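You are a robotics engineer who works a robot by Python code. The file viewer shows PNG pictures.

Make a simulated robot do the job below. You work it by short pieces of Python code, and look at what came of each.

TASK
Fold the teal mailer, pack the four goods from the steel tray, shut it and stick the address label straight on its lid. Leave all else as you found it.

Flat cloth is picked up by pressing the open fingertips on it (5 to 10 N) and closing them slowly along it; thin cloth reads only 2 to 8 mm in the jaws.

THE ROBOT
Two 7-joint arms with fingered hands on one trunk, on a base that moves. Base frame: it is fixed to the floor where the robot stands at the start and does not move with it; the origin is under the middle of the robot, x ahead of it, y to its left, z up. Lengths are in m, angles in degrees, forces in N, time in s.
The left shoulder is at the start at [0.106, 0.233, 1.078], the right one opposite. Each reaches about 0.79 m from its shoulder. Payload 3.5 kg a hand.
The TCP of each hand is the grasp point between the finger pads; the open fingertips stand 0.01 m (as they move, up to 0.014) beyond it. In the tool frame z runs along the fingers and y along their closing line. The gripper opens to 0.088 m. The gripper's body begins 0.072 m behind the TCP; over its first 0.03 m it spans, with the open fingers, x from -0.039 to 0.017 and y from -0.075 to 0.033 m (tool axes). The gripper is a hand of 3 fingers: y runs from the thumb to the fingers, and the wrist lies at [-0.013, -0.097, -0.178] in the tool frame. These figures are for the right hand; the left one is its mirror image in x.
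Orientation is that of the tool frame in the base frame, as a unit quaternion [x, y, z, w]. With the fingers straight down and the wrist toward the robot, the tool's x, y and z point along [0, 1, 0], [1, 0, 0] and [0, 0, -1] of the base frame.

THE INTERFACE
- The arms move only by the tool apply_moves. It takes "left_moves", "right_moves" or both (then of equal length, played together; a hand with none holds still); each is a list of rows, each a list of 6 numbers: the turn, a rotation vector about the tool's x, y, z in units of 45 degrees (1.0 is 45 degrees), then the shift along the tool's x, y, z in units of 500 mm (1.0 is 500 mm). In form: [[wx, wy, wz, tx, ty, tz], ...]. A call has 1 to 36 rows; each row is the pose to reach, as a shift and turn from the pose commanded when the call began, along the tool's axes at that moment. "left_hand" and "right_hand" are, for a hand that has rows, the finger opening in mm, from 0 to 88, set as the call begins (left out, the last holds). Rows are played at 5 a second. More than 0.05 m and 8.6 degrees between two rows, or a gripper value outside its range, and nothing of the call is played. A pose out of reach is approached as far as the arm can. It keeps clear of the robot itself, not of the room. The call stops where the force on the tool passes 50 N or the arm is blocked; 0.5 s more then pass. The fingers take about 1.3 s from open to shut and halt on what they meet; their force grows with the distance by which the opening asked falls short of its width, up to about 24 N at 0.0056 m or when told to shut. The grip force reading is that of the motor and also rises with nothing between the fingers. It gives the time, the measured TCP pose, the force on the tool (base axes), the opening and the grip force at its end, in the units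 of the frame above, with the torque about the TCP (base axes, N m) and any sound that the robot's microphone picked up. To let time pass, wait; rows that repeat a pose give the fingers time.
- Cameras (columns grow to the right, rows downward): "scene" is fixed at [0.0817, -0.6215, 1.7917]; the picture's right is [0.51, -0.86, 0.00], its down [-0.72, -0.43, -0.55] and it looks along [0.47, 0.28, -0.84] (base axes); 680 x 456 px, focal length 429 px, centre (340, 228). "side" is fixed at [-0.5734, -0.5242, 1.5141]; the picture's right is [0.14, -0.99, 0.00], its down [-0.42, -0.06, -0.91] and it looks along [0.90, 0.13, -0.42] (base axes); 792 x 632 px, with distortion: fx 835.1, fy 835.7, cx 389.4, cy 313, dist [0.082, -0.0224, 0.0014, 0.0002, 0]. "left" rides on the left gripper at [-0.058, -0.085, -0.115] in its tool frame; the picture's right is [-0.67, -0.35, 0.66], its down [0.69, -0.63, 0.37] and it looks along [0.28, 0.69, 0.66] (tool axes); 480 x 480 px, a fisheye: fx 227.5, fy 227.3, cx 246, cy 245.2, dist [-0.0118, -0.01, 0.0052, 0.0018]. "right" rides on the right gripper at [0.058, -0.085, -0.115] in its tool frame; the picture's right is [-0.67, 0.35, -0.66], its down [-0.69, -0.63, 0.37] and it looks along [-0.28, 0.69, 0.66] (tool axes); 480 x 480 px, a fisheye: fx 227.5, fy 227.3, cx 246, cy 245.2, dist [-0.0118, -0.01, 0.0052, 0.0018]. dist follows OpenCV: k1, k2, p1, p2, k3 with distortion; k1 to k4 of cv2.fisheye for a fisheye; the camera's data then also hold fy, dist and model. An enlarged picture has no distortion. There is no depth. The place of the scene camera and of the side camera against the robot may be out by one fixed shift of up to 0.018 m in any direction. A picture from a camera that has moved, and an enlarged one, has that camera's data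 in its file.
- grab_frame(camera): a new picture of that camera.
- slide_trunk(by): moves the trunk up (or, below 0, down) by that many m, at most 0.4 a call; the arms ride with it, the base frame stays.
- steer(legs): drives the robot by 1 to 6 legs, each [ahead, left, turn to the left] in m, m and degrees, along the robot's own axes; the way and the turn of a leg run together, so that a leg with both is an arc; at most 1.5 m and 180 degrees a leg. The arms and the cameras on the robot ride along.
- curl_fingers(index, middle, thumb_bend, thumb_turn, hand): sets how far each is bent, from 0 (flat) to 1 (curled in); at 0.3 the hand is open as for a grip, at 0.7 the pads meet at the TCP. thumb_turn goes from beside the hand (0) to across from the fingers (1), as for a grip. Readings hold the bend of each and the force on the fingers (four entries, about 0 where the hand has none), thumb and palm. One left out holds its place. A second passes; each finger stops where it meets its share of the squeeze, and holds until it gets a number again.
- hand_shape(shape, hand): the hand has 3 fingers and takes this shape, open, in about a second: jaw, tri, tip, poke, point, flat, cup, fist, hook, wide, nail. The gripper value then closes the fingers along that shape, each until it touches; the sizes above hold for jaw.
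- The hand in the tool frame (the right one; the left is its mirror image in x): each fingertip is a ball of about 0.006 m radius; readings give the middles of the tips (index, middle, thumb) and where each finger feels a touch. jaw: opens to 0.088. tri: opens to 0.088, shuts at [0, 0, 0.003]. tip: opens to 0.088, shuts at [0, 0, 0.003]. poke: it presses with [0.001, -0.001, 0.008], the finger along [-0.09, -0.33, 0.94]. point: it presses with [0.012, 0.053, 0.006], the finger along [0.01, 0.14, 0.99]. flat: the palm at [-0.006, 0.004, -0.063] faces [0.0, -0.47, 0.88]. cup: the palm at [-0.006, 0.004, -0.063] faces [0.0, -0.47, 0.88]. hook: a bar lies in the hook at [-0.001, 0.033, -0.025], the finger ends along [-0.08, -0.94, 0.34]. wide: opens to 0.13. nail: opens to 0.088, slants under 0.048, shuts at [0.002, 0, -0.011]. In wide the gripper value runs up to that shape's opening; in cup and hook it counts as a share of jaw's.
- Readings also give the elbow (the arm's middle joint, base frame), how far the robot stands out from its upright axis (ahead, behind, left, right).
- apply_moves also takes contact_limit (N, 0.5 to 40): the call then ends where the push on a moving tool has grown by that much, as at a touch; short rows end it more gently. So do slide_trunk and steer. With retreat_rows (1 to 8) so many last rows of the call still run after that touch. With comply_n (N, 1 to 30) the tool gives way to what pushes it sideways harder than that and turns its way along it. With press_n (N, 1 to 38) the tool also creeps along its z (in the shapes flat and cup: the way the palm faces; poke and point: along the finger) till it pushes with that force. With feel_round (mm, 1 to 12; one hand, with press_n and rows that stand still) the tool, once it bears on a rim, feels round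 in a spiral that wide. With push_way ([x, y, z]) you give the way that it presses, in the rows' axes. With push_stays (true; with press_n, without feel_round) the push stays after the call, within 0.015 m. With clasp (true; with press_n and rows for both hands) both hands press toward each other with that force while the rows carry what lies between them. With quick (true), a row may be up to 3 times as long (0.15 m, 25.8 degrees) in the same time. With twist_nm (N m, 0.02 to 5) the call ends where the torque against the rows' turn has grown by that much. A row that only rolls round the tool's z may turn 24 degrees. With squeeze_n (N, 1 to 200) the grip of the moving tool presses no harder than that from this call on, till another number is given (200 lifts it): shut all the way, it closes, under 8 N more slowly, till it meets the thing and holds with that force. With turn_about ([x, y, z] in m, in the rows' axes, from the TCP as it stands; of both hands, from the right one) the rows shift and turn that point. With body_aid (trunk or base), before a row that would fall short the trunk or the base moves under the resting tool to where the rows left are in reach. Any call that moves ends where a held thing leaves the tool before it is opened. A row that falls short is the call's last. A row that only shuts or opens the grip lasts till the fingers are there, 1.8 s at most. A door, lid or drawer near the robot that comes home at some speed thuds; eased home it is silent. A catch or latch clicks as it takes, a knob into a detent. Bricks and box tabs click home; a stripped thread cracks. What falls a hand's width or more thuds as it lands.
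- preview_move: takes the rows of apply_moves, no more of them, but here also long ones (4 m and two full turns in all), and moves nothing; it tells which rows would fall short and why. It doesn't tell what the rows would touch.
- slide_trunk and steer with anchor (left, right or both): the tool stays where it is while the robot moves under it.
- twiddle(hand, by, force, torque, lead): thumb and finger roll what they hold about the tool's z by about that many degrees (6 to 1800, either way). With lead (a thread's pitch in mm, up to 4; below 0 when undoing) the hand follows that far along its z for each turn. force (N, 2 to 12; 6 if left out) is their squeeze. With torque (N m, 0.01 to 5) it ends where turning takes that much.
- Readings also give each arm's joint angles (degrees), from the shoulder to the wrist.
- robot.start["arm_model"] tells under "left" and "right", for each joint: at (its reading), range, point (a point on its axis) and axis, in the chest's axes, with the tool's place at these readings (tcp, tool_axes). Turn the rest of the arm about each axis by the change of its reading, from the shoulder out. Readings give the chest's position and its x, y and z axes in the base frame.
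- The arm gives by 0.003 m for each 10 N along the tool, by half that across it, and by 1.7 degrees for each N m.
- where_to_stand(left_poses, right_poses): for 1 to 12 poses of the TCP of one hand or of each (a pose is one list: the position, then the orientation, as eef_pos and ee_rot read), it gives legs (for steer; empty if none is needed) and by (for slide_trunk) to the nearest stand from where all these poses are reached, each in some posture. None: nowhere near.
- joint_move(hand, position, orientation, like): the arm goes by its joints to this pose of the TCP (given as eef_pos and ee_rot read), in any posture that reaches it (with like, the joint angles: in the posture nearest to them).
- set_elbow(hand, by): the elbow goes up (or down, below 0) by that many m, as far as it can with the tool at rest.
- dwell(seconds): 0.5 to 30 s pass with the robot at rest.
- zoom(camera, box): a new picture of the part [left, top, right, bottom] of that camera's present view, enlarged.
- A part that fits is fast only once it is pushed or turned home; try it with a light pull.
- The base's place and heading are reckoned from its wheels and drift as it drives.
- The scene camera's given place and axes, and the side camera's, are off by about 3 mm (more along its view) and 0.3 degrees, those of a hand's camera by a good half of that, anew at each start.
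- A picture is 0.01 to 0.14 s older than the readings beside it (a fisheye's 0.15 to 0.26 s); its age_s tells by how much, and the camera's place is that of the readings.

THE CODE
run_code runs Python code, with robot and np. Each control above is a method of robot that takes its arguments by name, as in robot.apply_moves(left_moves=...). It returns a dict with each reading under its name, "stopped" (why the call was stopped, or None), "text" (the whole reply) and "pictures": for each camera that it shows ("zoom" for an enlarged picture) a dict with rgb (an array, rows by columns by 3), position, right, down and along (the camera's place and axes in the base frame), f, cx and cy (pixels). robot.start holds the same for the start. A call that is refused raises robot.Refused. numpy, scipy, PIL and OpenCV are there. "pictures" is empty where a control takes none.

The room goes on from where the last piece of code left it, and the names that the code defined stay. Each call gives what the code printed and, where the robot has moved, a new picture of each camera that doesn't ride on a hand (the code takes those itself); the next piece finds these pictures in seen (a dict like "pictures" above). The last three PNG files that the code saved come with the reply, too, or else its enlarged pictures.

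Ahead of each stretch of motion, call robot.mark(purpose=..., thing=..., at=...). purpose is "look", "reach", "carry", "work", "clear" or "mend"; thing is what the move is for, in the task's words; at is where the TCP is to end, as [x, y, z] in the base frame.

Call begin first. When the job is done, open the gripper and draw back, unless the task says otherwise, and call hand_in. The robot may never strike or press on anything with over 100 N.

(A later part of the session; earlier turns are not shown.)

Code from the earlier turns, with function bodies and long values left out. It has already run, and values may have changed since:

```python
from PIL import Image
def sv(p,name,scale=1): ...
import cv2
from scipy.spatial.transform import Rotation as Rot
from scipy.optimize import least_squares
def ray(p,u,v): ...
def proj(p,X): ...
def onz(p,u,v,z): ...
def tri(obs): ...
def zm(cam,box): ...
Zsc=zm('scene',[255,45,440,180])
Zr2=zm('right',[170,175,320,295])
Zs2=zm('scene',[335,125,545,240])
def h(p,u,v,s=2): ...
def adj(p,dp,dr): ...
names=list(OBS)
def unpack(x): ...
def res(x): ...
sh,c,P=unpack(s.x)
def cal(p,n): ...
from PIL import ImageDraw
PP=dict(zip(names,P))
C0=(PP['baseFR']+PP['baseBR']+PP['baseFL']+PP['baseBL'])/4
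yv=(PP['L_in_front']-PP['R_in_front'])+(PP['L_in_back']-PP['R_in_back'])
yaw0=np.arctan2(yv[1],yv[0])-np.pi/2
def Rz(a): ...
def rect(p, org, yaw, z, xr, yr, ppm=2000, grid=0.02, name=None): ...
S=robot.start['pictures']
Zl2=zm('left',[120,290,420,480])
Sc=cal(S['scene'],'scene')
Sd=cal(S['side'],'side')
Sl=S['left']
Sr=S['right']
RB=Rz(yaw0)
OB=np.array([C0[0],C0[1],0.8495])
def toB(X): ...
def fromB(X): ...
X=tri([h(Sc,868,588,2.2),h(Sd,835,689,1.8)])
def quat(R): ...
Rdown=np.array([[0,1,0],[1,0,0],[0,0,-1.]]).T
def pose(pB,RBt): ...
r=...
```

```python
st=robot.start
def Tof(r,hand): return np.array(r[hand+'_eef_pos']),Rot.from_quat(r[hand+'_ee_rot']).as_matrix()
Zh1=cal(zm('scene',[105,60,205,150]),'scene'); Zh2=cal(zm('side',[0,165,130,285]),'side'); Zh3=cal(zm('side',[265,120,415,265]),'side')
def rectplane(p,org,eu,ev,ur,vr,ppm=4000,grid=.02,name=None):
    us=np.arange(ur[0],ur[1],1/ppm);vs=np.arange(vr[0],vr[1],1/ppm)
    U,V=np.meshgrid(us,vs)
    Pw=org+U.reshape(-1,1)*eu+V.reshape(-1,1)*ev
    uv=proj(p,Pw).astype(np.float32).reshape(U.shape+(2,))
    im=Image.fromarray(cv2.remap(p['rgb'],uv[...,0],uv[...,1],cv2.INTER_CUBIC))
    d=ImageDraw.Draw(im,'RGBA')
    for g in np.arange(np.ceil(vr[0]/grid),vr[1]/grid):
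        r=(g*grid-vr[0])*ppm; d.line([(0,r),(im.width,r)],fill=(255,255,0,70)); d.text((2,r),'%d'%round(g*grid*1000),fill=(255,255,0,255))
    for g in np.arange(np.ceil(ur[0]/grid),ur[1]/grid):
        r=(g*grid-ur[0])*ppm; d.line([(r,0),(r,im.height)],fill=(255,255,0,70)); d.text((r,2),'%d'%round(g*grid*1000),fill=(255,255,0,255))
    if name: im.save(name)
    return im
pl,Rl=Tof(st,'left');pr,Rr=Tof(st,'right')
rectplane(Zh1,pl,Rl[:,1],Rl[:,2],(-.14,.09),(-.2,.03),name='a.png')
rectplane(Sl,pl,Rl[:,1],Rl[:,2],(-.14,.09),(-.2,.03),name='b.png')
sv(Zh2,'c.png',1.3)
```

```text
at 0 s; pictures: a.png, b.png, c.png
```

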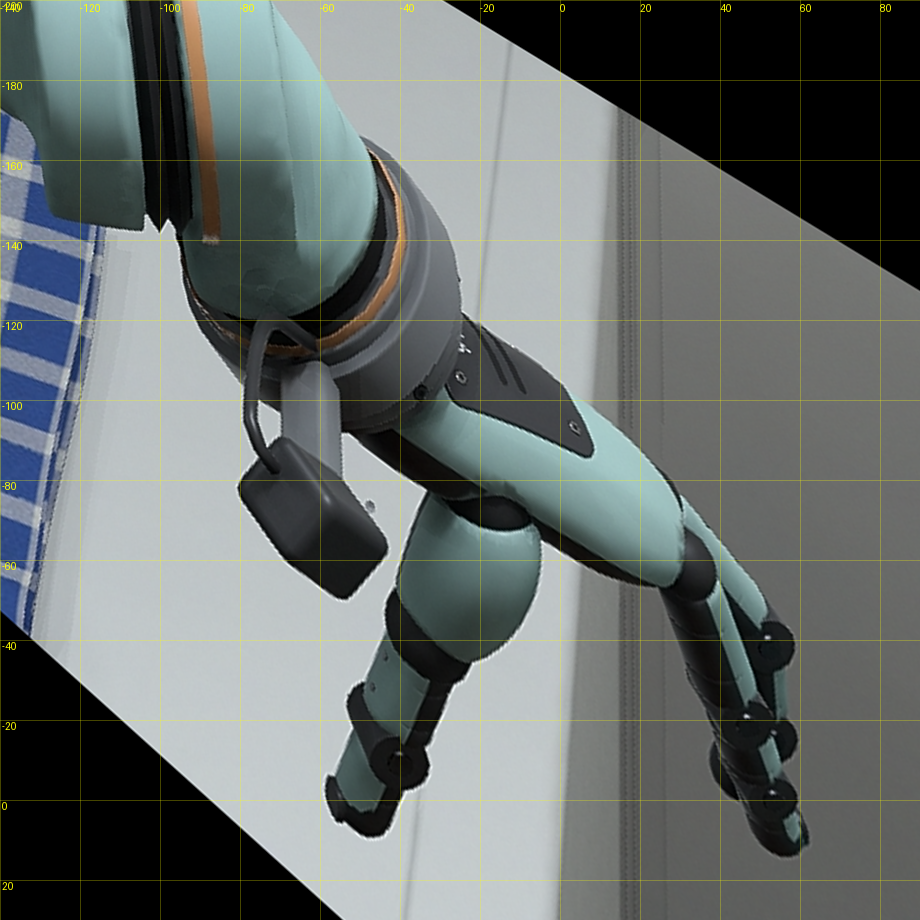

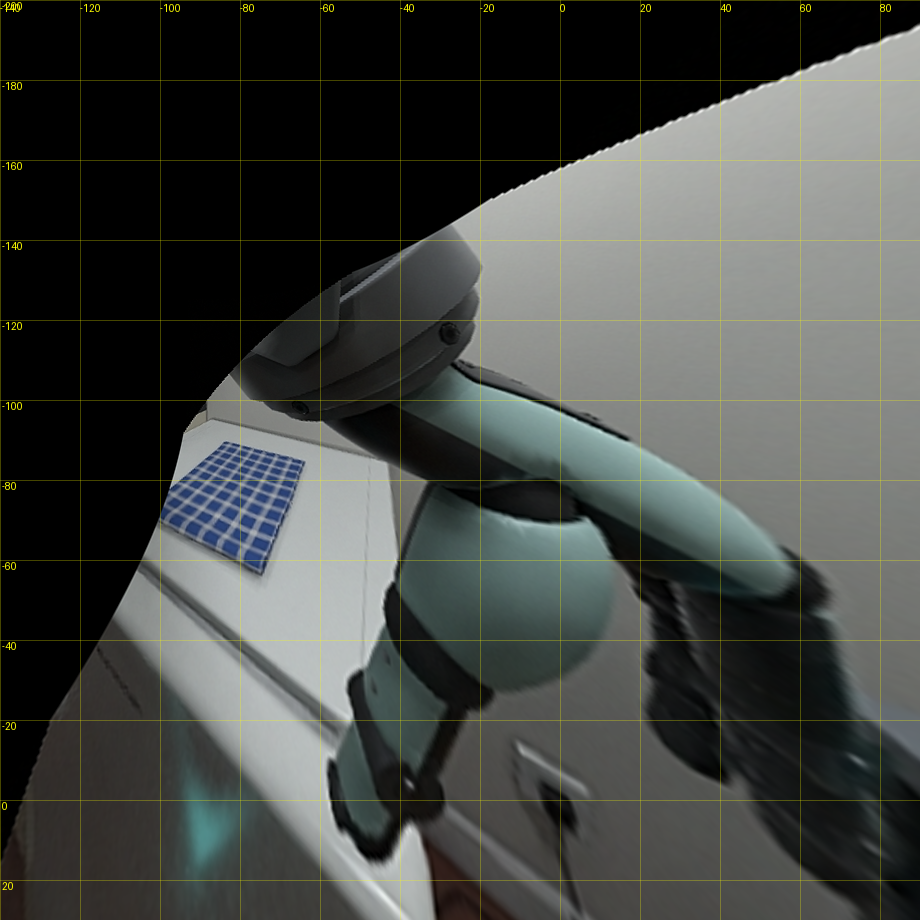

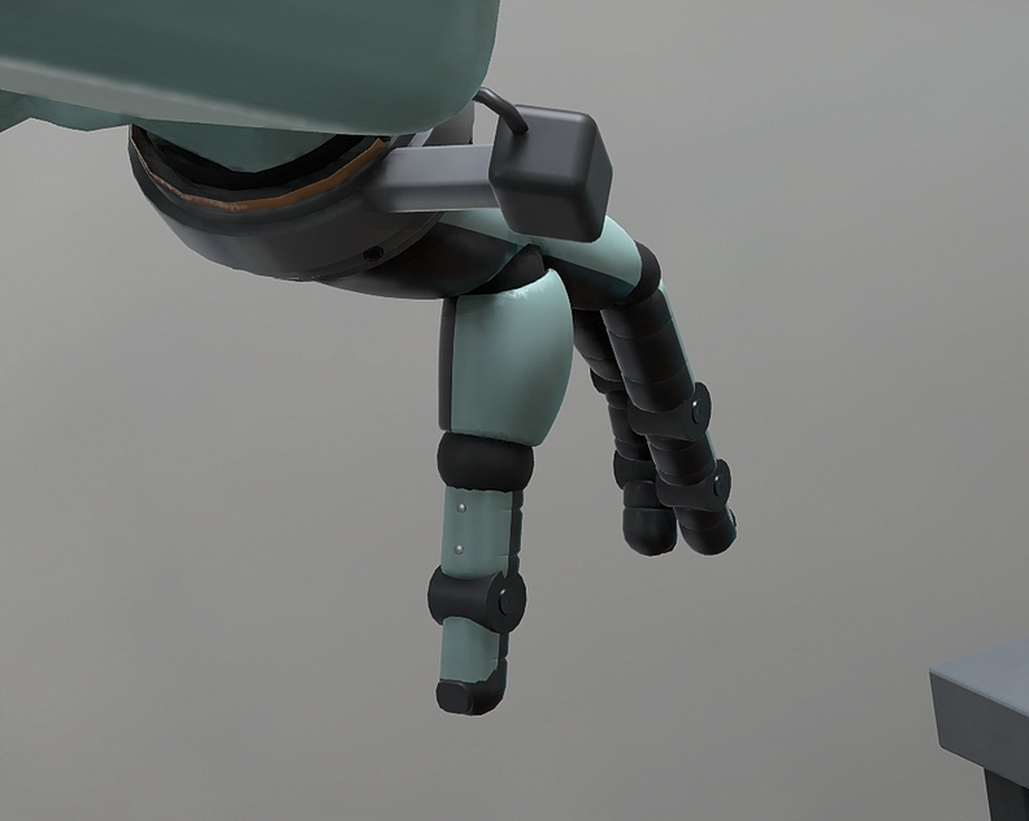

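```python
AM=robot.start['arm_model']
def fk(hand,q):
    m=AM[hand];R=np.eye(3);t=np.zeros(3);pts=[]
    for i in range(7):
        a=np.array(m['axis'][i]);a/=np.linalg.norm(a);p=np.array(m['point'][i])
        pts.append(R@p+t)
        Ri=Rot.from_rotvec(a*np.radians(q[i]-m['at'][i])).as_matrix()
        t=t+R@(p-Ri@p);R=R@Ri
    U,_,Vt=np.linalg.svd(np.array(m['tool_axes']).T)
    return R@np.array(m['tcp'])+t,R@(U@Vt),np.array(pts)
def chestT(r): return np.array(r['chest position']),np.array(r['chest axes']).T
cp,cR=chestT(st)
for hd in('left','right'):
    p,R,pt=fk(hd,st[hd+'_joint angles']);print(cp+cR@p,st[hd+'_eef_pos'],(cp+pt@cR.T)[[1,3,5]])
def ik(hand,p,R,ch,q0,elb=None,w=0.02):
    cp,cR=ch;pc=cR.T@(p-cp);Rc=cR.T@R;rg=np.array(AM[hand]['range'])
    q0=np.clip(q0,rg[:,0]+3.1,rg[:,1]-3.1)
    def f(q):
        a,b,pt=fk(hand,q)
        return np.concatenate([(a-pc)*1000,Rot.from_matrix(b@Rc.T).as_rotvec()*200,(q-q0)*w*.1])
    s=least_squares(f,q0,bounds=(rg[:,0]+3,rg[:,1]-3),max_nfev=60)
    e=f(s.x);pt=fk(hand,s.x)[2]
    return s.x,np.linalg.norm(e[:3]),np.degrees(np.linalg.norm(e[3:6])/200),cp+pt@cR.T
def RT(head,pitch=0,roll=0):
    # head: direction of tool y in B (deg); pitch>0: fingers swing toward tool y; roll>0: fingers swing toward tool x
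    return Rz(np.radians(head))@Rdown@Rot.from_euler('x',-pitch,degrees=True).as_matrix()@Rot.from_euler('y',roll,degrees=True).as_matrix()
print(RT(0,30),RT(0,0,30))
def standch(cx,cy,th,up=0):
    R=RB@Rz(np.radians(th));o=fromB([cx,cy,0]);o[2]=0
    return o+R@(cp+[0,0,up]),R@cR
tests=[('left',(-.135,.03,-.01),RT(0,65)),('left',(-.135,.03,-.01),RT(30,65)),('left',(-.08,.03,.05),RT(0,20)),('left',(0,.26,.0),RT(90,0)),('left',(0,.26,.0),RT(-90,0)),('left',(0,.12,.05),RT(-90,0)),('left',(0,.12,.05),RT(90,0)),('left',(.1,.18,.05),RT(0,0)),('left',(.1,.18,.05),RT(45,0)),('left',(0,0,.0),RT(0,0)),('left',(0.1,0,.2),RT(0,0)),
('right',(0.02,-.04,0),RT(60,0)),('right',(0.02,-.04,0),RT(90,0)),('right',(0.0,-.26,0),RT(90,0)),('right',(0.0,-.26,0),RT(-90,0)),('right',(0.11,-.18,0),RT(90,0)),('right',(0.11,-.1,0),RT(90,45)),('right',(0.1,-.05,0.05),RT(180,0)),('right',(0.0,.08,0),RT(90,0)),('right',(0.37,-.335,0),RT(0,0))]
for cs in[(-.435,-.337,20,0),(-.435,-.337,20,.1)]:
    ch=standch(*cs);print(cs)
    for hd,p,R in tests:
        q,e,er,pt=ik(hd,fromB(p),RB@R,ch,np.array(st[hd+'_joint angles']))
        print(hd,p,R[:,1].round(1),'err %.1f %.1f'%(e,er),q.round(),toB(pt[3]).round(2))
```

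```text
[0.5317 0.1024 1.0628] [0.5361, 0.1024, 1.0586] [[0.106  0.2324 1.0791]
 [0.3593 0.3791 1.1554]
 [0.4344 0.1152 1.2404]]
[ 0.4346 -0.3491  1.1473] [0.4383, -0.35, 1.1433] [[ 0.1033 -0.2366  1.0682]
 [ 0.1531 -0.5175  1.1687]
 [ 0.3372 -0.3616  1.3249]]
[[ 0.     0.866  0.5  ]
 [ 1.     0.     0.   ]
 [ 0.     0.5   -0.866]] [[ 0.     1.     0.   ]
 [ 0.866  0.     0.5  ]
 [ 0.5    0.    -0.866]]
(-0.435, -0.337, 20, 0)
left (-0.135, 0.03, -0.01) [0.4 0.  0.9] err 0.0 0.0 [ 41.  86. -91. 135. -59. -91. 162.] [-0.45  0.22  0.17]
left (-0.135, 0.03, -0.01) [0.4 0.2 0.9] err 0.0 0.0 [  49.   66.  -98.  139.  -10. -146.  165.] [-0.38  0.19  0.1 ]
left (-0.08, 0.03, 0.05) [0.9 0.  0.3] err 8.1 1.8 [ 22.  57.  -0. 141.  69. -85.  56.] [-0.44  0.17  0.05]
left (0, 0.26, 0.0) [0. 1. 0.] err 0.0 0.0 [  82.   70.  -71.   84.   91. -110.  141.] [-0.3   0.2   0.22]
left (0, 0.26, 0.0) [ 0. -1.  0.] err 12.6 3.5 [  88.   49.  -59.   11.  161. -136.  -75.] [-0.21  0.13  0.2 ]
left (0, 0.12, 0.05) [ 0. -1.  0.] err 0.0 0.0 [  74.   59.  -39.   66.  155. -126.  -40.] [-0.27  0.18  0.18]
left (0, 0.12, 0.05) [0. 1. 0.] err 0.0 0.0 [ 115.   64. -105.  102.  113. -112.  166.] [-0.25  0.15  0.32]
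left (0.1, 0.18, 0.05) [1. 0. 0.] err 0.0 0.0 [ 74.  63. -44.  75.  97. -74.  26.] [-0.28  0.19  0.18]
left (0.1, 0.18, 0.05) [0.7 0.7 0. ] err 0.0 0.0 [ 85.  62. -62.  81.  82. -90.  92.] [-0.26  0.18  0.22]
left (0, 0, 0.0) [1. 0. 0.] err 0.0 0.0 [ 71.  69. -57. 121.  75. -77.  75.] [-0.31  0.2   0.18]
left (0.1, 0, 0.2) [1. 0. 0.] err 0.0 0.0 [  95.   54.  -44.   90.  103. -104.   66.] [-0.22  0.15  0.25]
right (0.02, -0.04, 0) [0.5 0.9 0. ] err 0.0 0.0 [ 89.  21. -66.  89.  74. -82.  70.] [ 0.02 -0.41  0.16]
right (0.02, -0.04, 0) [0. 1. 0.] err 0.0 0.0 [ 90.  24. -65.  81.  93. -67.  23.] [ 0.02 -0.42  0.16]
right (0.0, -0.26, 0) [0. 1. 0.] err 0.0 0.0 [ 57.  52. -38. 125.  96. -86.  27.] [-0.   -0.63  0.09]
right (0.0, -0.26, 0) [ 0. -1.  0.] err 15.7 19.3 [ 149.   18. -144.  105.  161.  -63.  169.] [-0.08 -0.36  0.42]
right (0.11, -0.18, 0) [0. 1. 0.] err 0.0 0.0 [ 72.  40. -44.  90. 100. -82.   8.] [ 0.03 -0.54  0.11]
right (0.11, -0.1, 0) [0.  0.7 0.7] err 0.0 0.0 [ 53.  26. -30.  84. 108. -43. -43.] [-0.04 -0.53  0.01]
right (0.1, -0.05, 0.05) [-1.  0.  0.] err 36.5 10.4 [ 110.    1.  -68.   11.  161. -128.  -77.] [-0.05 -0.3   0.23]
right (0.0, 0.08, 0) [0. 1. 0.] err 0.0 0.0 [102.  -3. -67.  39. 101. -61.   6.] [-0.06 -0.3   0.19]
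right (0.37, -0.335, 0) [1. 0. 0.] err 0.0 0.0 [ 88.  43. -63.  49.  75. -74.  71.] [ 0.04 -0.52  0.19]
(-0.435, -0.337, 20, 0.1)
left (-0.135, 0.03, -0.01) [0.4 0.  0.9] err 0.0 0.0 [ 18.  69. -69. 114. -76. -80. 164.] [-0.49  0.18  0.18]
left (-0.135, 0.03, -0.01) [0.4 0.2 0.9] err 0.0 0.0 [  39.   56.  -95.  118.  -20. -138.  169.] [-0.39  0.17  0.14]
left (-0.08, 0.03, 0.05) [0.9 0.  0.3] err 0.0 0.0 [ 53.  88. -70. 139.  13. -52. 103.] [-0.42  0.22  0.31]
left (0, 0.26, 0.0) [0. 1. 0.] err 0.0 0.0 [  71.   62.  -69.   78.   78. -100.  139.] [-0.29  0.19  0.26]
left (0, 0.26, 0.0) [ 0. -1.  0.] err 19.8 5.7 [  80.   46.  -70.   11.  161. -117.  -92.] [-0.21  0.13  0.25]
left (0, 0.12, 0.05) [ 0. -1.  0.] err 0.0 0.0 [  67.   54.  -42.   62.  145. -114.  -55.] [-0.27  0.17  0.23]
left (0, 0.12, 0.05) [0. 1. 0.] err 0.0 0.0 [ 102.   59. -103.   98.  100. -105.  169.] [-0.23  0.16  0.36]
left (0.1, 0.18, 0.05) [1. 0. 0.] err 0.0 0.0 [ 68.  59. -50.  71.  90. -59.  20.] [-0.28  0.18  0.25]
left (0.1, 0.18, 0.05) [0.7 0.7 0. ] err 0.0 0.0 [ 78.  58. -67.  78.  70. -78.  94.] [-0.26  0.17  0.28]
left (0, 0, 0.0) [1. 0. 0.] err 0.0 0.0 [ 56.  61. -56. 115.  58. -71.  71.] [-0.32  0.19  0.21]
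left (0.1, 0, 0.2) [1. 0. 0.] err 0.0 0.0 [ 85.  56. -51.  97.  91. -89.  64.] [-0.23  0.16  0.31]
right (0.02, -0.04, 0) [0.5 0.9 0. ] err 0.0 0.0 [ 77.  16. -67.  82.  59. -73.  64.] [-0.01 -0.42  0.19]
right (0.02, -0.04, 0) [0. 1. 0.] err 0.0 0.0 [ 76.  17. -62.  74.  80. -63.  14.] [-0.   -0.42  0.19]
right (0.0, -0.26, 0) [0. 1. 0.] err 0.0 0.0 [ 46.  47. -44. 118.  81. -75.  15.] [-0.04 -0.64  0.14]
right (0.0, -0.26, 0) [ 0. -1.  0.] err 10.4 19.3 [ 132.   13. -144.   93.  161.  -63.  169.] [-0.04 -0.34  0.44]
right (0.11, -0.18, 0) [0. 1. 0.] err 0.0 0.0 [ 63.  34. -46.  84.  91. -72.  -3.] [ 0.   -0.54  0.16]
right (0.11, -0.1, 0) [0.  0.7 0.7] err 0.0 0.0 [ 49.  21. -34.  69. 126. -42. -71.] [-0.06 -0.52  0.09]
right (0.1, -0.05, 0.05) [-1.  0.  0.] err 39.4 11.4 [ 101.   -1.  -72.   11.  151. -115.  -89.] [-0.05 -0.3   0.29]
right (0.0, 0.08, 0) [0. 1. 0.] err 0.0 0.0 [ 95. -17. -62.  13. 100. -52. -17.] [-0.11 -0.27  0.25]
right (0.37, -0.335, 0) [1. 0. 0.] err 0.0 0.0 [ 81.  34. -62.  37.  65. -60.  65.] [ 0.03 -0.49  0.24]
at 0 s; pictures: none, as the robot has not moved
```

```python
def show(r,hands=('left','right')):
    print('t %.1f stopped:'%r['time'],r['stopped'])
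    for hd in hands:
        p,R=Tof(r,hd)
        print(' ',hd,'B mm',(toB(p)*1000).round(1),'F',(RB.T@np.array(r[hd+'_force'])).round(1),'w %.1f g %.1f'%(r[hd+'_gripper_width']*1000,r[hd+'_grip_force']),'elb',(toB(r[hd+'_elbow'])*1000).round(),'q',np.round(r[hd+'_joint angles']))
    extra=[l for l in r['text'].split('\n') if not any(l.startswith(k) for k in('left_','right_','time','trunk','robot x','stands','chest'))]
    if extra: print('  ',' | '.join(extra))
robot.mark(purpose='reach',thing='teal mailer',at=list(fromB([0.02,-0.04,0.15])))
r=robot.slide_trunk(by=0.10);show(r);print(r['chest position'],r['chest axes'],r['trunk travel left (down, up)'],r['robot x, y, heading'],r['stands out'])
```

```text
t 1.8 stopped: None
  left B mm [-416.7 -129.3  307.5] F [-0.2  0.6 -0.1] w 87.8 g 0.1 elb [-759.  -33.  450.] q [108.  57. -73. 102. 107. -99. 100.]
  right B mm [-239.7 -553.7  391.3] F [ 0.  -0.2 -1.4] w 87.6 g 0.0 elb [-390. -862.  428.] q [  79.   97.  -32.  110.  129. -109.   73.]
[0.007, -0.0007, 1.1746] [[0.9935, 0.0001, -0.1135], [0.0, 1.0, 0.0009], [0.1135, -0.0009, 0.9935]] [-0.25, 0.205] [0.0005, 0.0036, -0.2] [0.601, 0.25, 0.432, 0.582]
at 2 s; pictures: scene, side
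```

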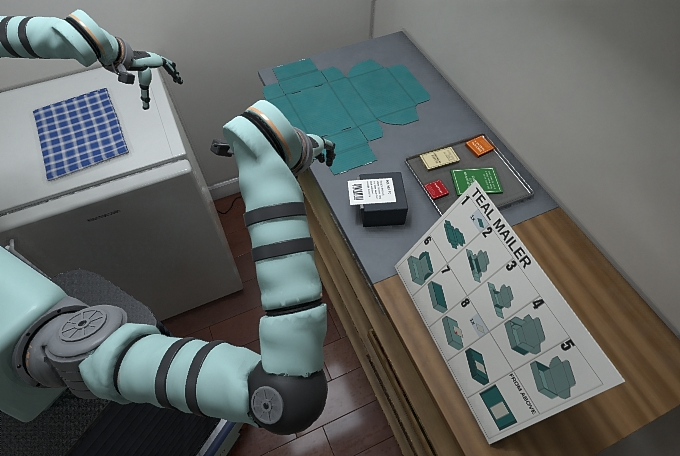

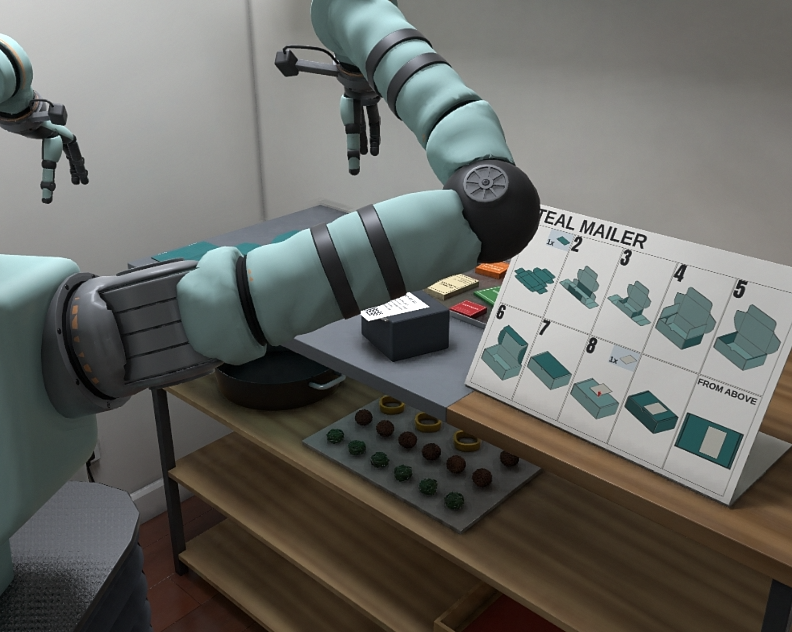

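```python
Zg_sd=cal(zm('side',[350,245,530,375]),'side'); sv(Zg_sd,'a.png',1.8)
z=zm('side',[465,310,575,400]); sv(z,'b.png',1.2)
Zg_r=zm('right',[160,190,290,320]); sv(Zg_r,'c.png',2)
Zs2=cal(Zs2,'scene')
```

```text
at 2 s; pictures: a.png, b.png, c.png
```

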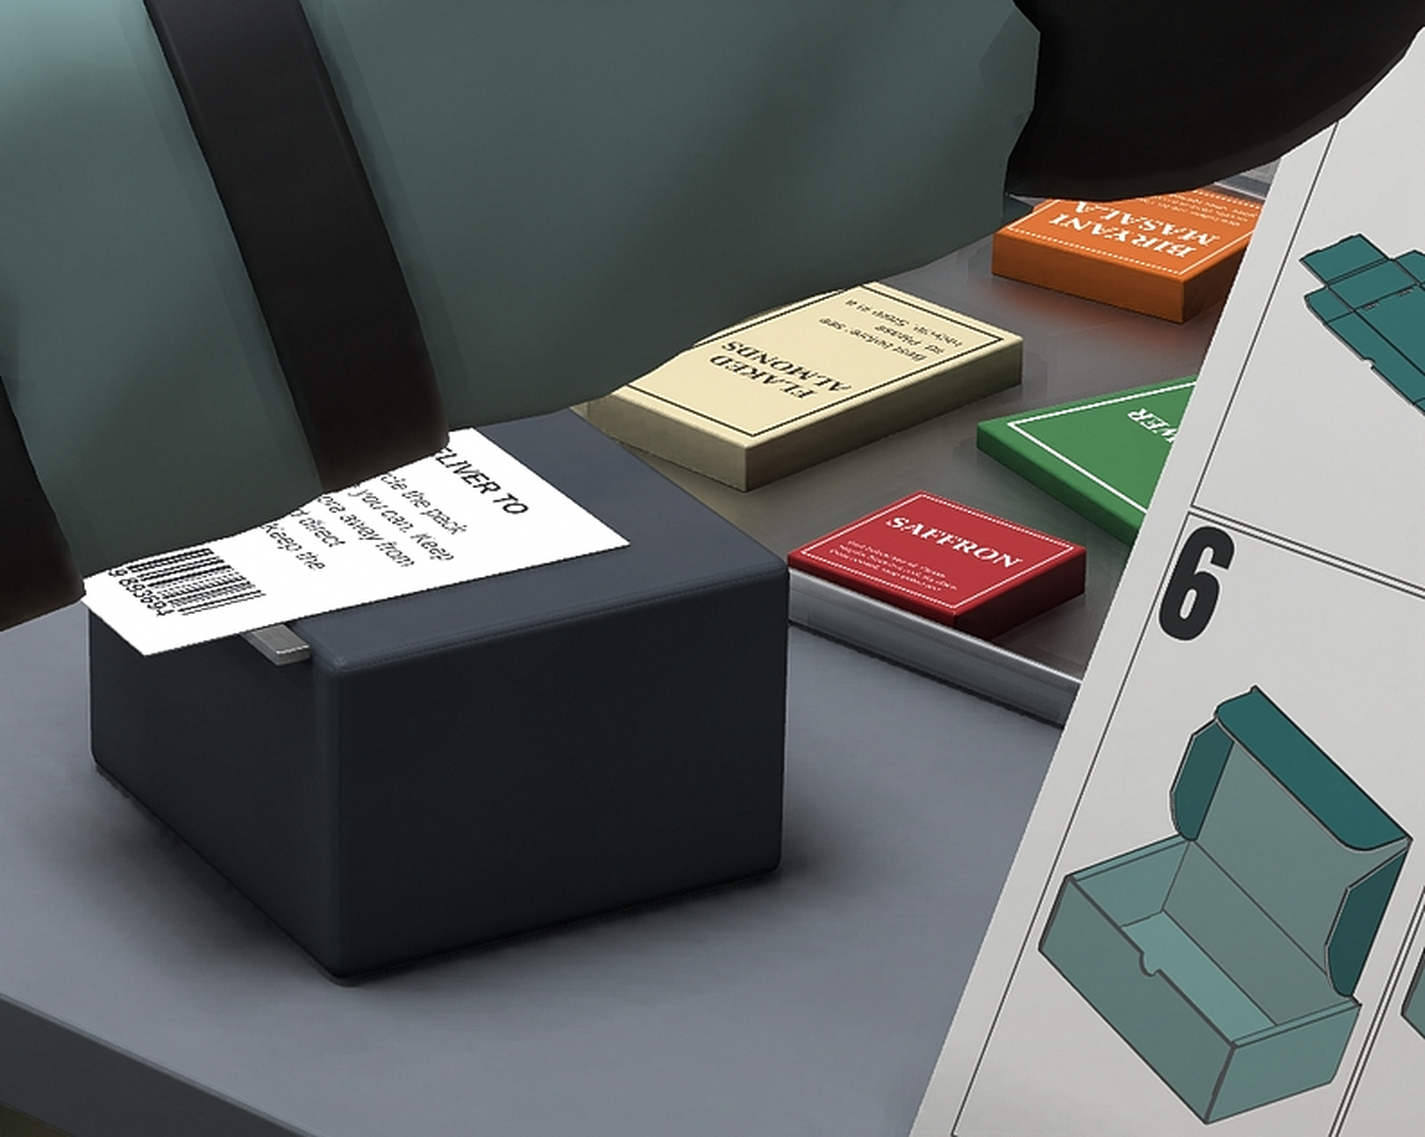

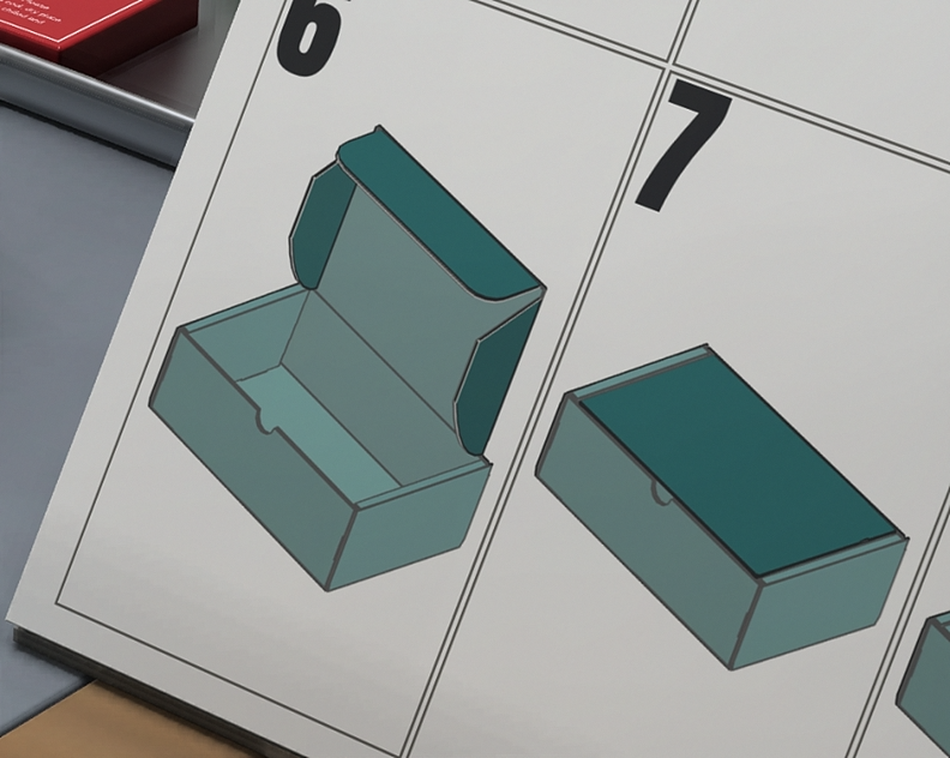

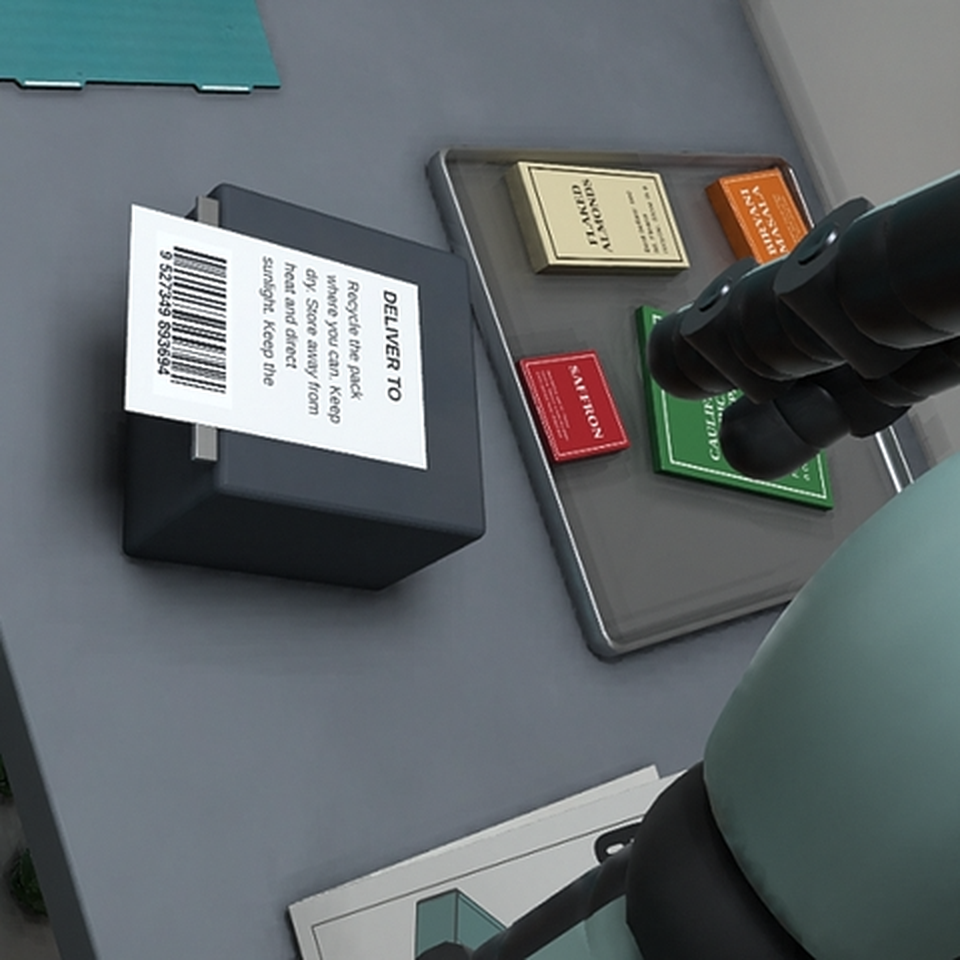

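```python
G={'lab_FL':[(82,445),None,(132,205),(211,302)],'lab_FR':[(100,601),(146,655),(125,411),(212,551)],'lab_BR':[(397,581),(629,542),(426,468),(562,644)],'lab_BL':[(369,427),None,(417,284),(540,422)],
'disp_top_FR':[(190,636),(330,668),(217,492),(325,657)],'disp_bot_FR':[(184,744),(338,981),(126,555),(191,750)],
'alm_FR':[(600,369),(747,448),(548,264),(660,426)],'alm_BR':[(808,310),(1022,336),(690,267),(815,440)],'alm_FL':[(549,279),None,(518,162),(622,305)],'alm_BL':[(752,226),None,(652,171),(775,329)],
'alm_FRb':[(603,383),(747,491),(536,273),(645,437)],
'red_FR':[(640,561),(951,622),(557,461),None],'red_BR':[(738,519),(1085,547),(627,448),None],'red_BL':[(678,440),(921,490),(594,350),None],'red_FL':[(577,476),(789,554),(525,357),None],
'or_FL':[(847,199),(994,235),(719,178),None],'or_FR':[(923,280),(1183,281),None,None],'or_FRb':[(925,297),(1183,322),None,None],
'gr_FL':[(748,374),(978,423),(643,306),None],'gr_FR':[(792,537),None,(660,471),None],'gr_BR':[(1089,519),None,(833,507),None],'tray_FL':[(456,303),None,(436,153),None]}
GP={}
for k,v in G.items():
    obs=[h(p,*q,s) for p,q,s in zip([Zs2,Zg_sd,Zg_r,Zr2],v,[2,1.8,2,2.5]) if q]
    X,e=tri(obs);GP[k]=toB(X);print(k,(toB(X)*1000).round(1),e)
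tgt=fromB([-.432,-.337,0]);th=np.degrees(yaw0)+20
x0_,y0_,h0=r['robot x, y, heading']
d=Rz(np.radians(-h0))@np.array([tgt[0]-x0_,tgt[1]-y0_,0]);print(tgt,d,th-h0)
```

```text
lab_FL [ -69.2 -349.    74.5] [0.0005, 0.0013, 0.0012]
lab_FR [ -95.8 -421.7   75.9] [0.0006, 0.0006, 0.0016, 0.0007]
lab_BR [  12.1 -459.6   76. ] [0.001, 0.0011, 0.0022, 0.0009]
lab_BL [  40.1 -386.2   73.3] [0.0003, 0.0015, 0.0013]
disp_top_FR [ -72.6 -452.3   75.3] [0.002, 0.0003, 0.0016, 0.0016]
disp_bot_FR [ -70.7 -452.     1.9] [0.0004, 0.0002, 0.0014, 0.0013]
alm_FR [ 174.3 -359.5   16.1] [0.0003, 0.0019, 0.0025, 0.0007]
alm_BR [ 274.3 -367.6   16.6] [0.0008, 0.0015, 0.0026, 0.001]
alm_FL [ 181.5 -303.6   14. ] [0.0006, 0.0019, 0.0015]
alm_BL [ 284.4 -308.8    9.6] [0.0009, 0.0041, 0.0034]
alm_FRb [ 178.4 -357.9    3.1] [0.0009, 0.0011, 0.0027, 0.001]
red_FR [ 137.7 -452.5   11.8] [0.0015, 0.0012, 0.0013]
red_BR [ 184.2 -453.7   14.5] [0.0013, 0.0022, 0.0034]
red_BL [ 185.4 -404.6   14. ] [0.0013, 0.0021, 0.0025]
red_FL [ 137.1 -403.8   14.5] [0.0015, 0.001, 0.0014]
or_FL [ 331.1 -314.9   12.9] [0.0006, 0.0018, 0.0019]
or_FR [ 329.8 -376.3   18.9] [0.0009, 0.0009]
or_FRb [ 334.8 -375.     5.4] [0.0003, 0.0003]
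gr_FL [ 235.4 -383.4    9.7] [0.0007, 0.0019, 0.0022]
gr_FR [ 206.5 -465.9    4.9] [0.0008, 0.0008]
gr_BR [ 329.3 -507.     1.3] [0.0001, 0.0001]
tray_FL [ 144.8 -289.    -0.7] [0.0013, 0.0013]
[ 0.4069 -0.0608  0.8495] [ 0.4066 -0.063   0.    ] -14.608669900903028
at 2 s; pictures: none, as the robot has not moved
```

```python
robot.mark(purpose='reach',thing='teal mailer',at=list(fromB([0.02,-0.04,0.15])))
r=robot.steer(legs=[[0.27,-0.01,th-h0]]);show(r);print(r['robot x, y, heading'])
x0_,y0_,h0=r['robot x, y, heading']
d=Rz(np.radians(-h0))@np.array([tgt[0]-x0_,tgt[1]-y0_,0]);print(d,th-h0)
a=robot.grab_frame(camera='left')['pictures']['left'];b=robot.grab_frame(camera='right')['pictures']['right']
rect(a,OB,yaw0,0.1,(-1.0,.1),(-.9,.3),800,grid=.1,name='a.png')
rect(b,OB,yaw0,0.1,(-1.0,.1),(-.9,.3),800,grid=.1,name='b.png')
```

```text
t 4.4 stopped: None
  left B mm [ -88.7 -130.6  308.5] F [ 0.6 -0.  -0.3] w 87.8 g 0.0 elb [-392.   51.  452.] q [108.  57. -73. 102. 107. -99. 101.]
  right B mm [ -28.6 -588.6  393. ] F [-0.3 -1.1 -0.1] w 87.6 g 0.0 elb [-254. -840.  427.] q [  79.   98.  -32.  110.  130. -109.   73.]
[0.257, -0.0459, -14.9]
[0.1487 0.0241 0.    ] 0.09133009909697343
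at 4 s; pictures: scene, side, a.png, b.png
```

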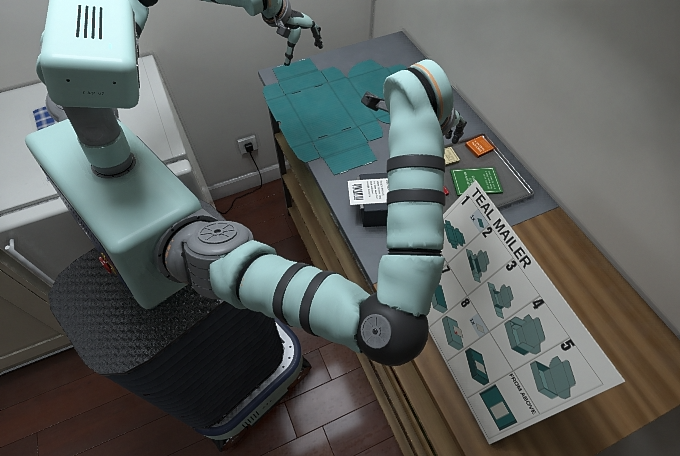

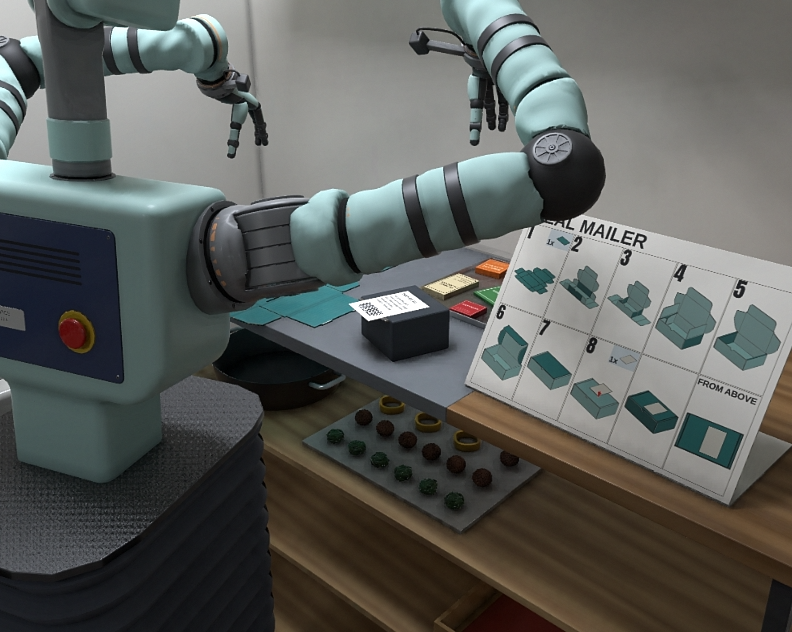

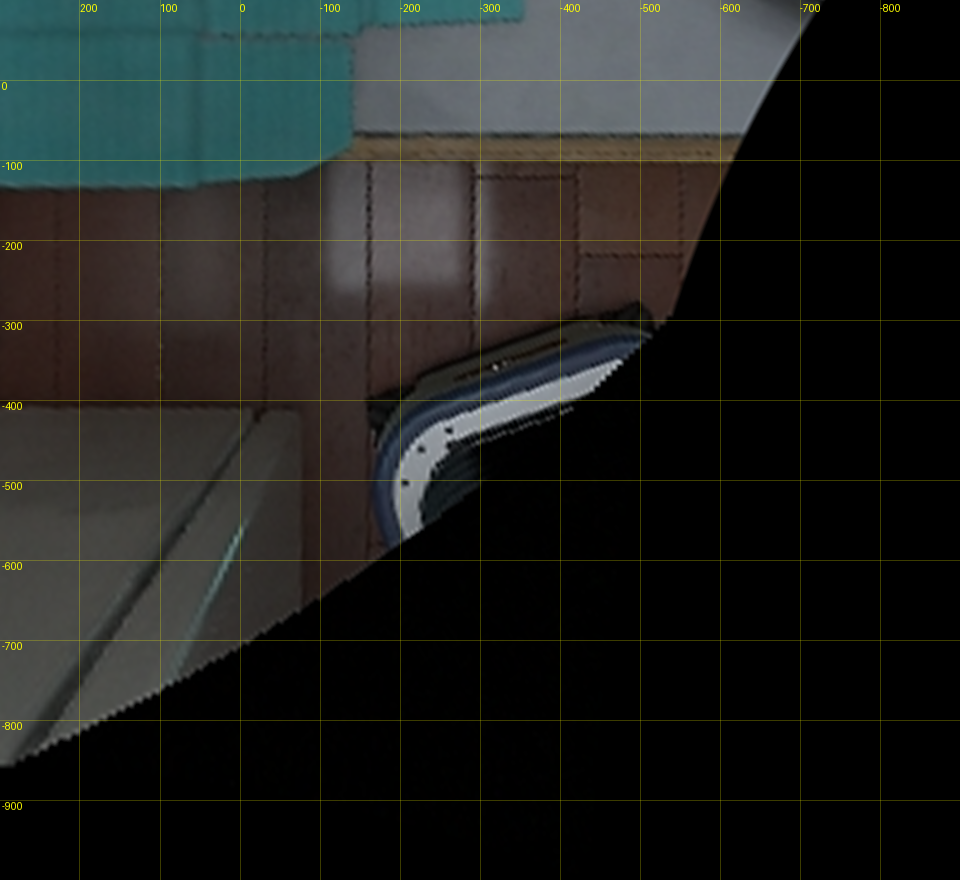

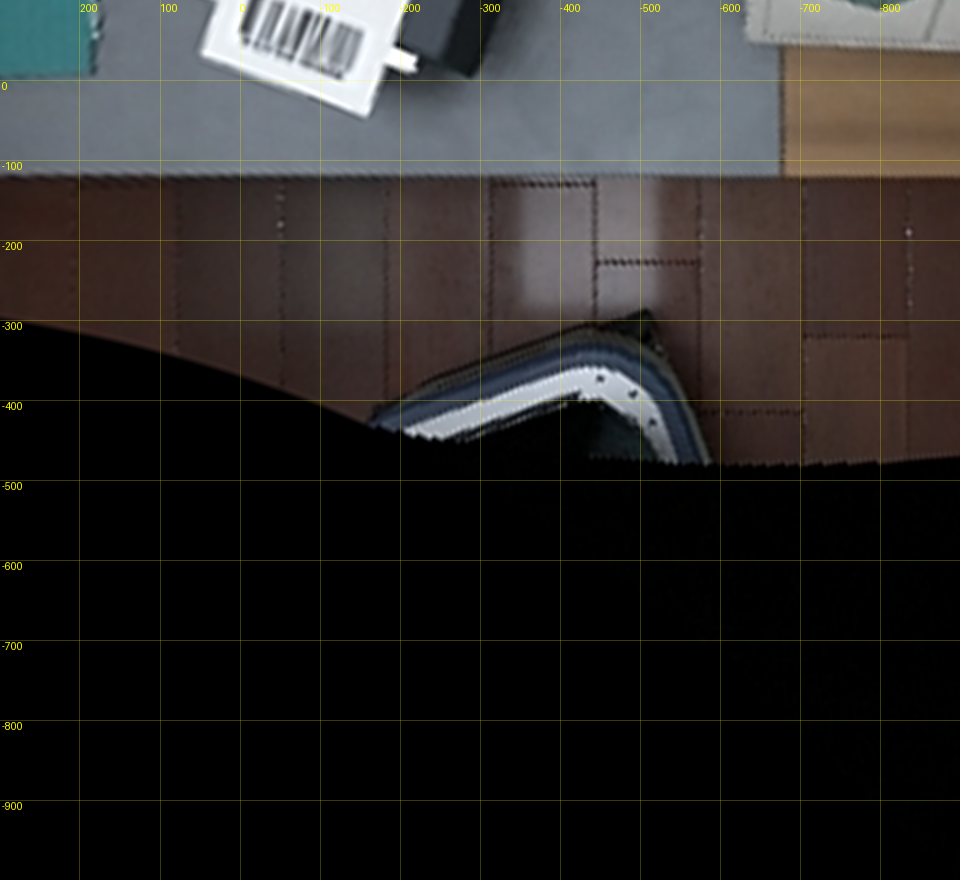

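```python
r=robot.steer(legs=[[float(d[0]),float(d[1]),0]]);show(r);print(r['robot x, y, heading'],r['chest position'],r['chest axes'])
a=robot.grab_frame(camera='left')['pictures']['left'];b=robot.grab_frame(camera='right')['pictures']['right']
rect(a,OB,yaw0,0.8527,(-.2,.4),(-.32,.32),1800,grid=.02,name='a.png')
rect(b,OB,yaw0,0.8527,(-.2,.45),(-.6,.32),1300,grid=.02,name='b.png')
```

```text
t 6.4 stopped: None
  left B mm [ 40.4 -59.7 309.2] F [ 0.6  0.4 -0.1] w 87.8 g 0.0 elb [-264.  118.  450.] q [108.  57. -73. 102. 107. -99. 101.]
  right B mm [ 101.1 -516.9  392.7] F [ 0.3 -0.6  0.4] w 87.6 g 0.1 elb [-123. -770.  427.] q [  79.   98.  -32.  110.  130. -109.   73.]
[0.4114, -0.0601, -15.1] [0.4165, -0.063, 1.1742] [[0.9594, -0.2577, -0.1142], [0.2595, 0.9657, 0.0007], [0.1101, -0.0303, 0.9935]]
at 6 s; pictures: scene, side, a.png, b.png
```

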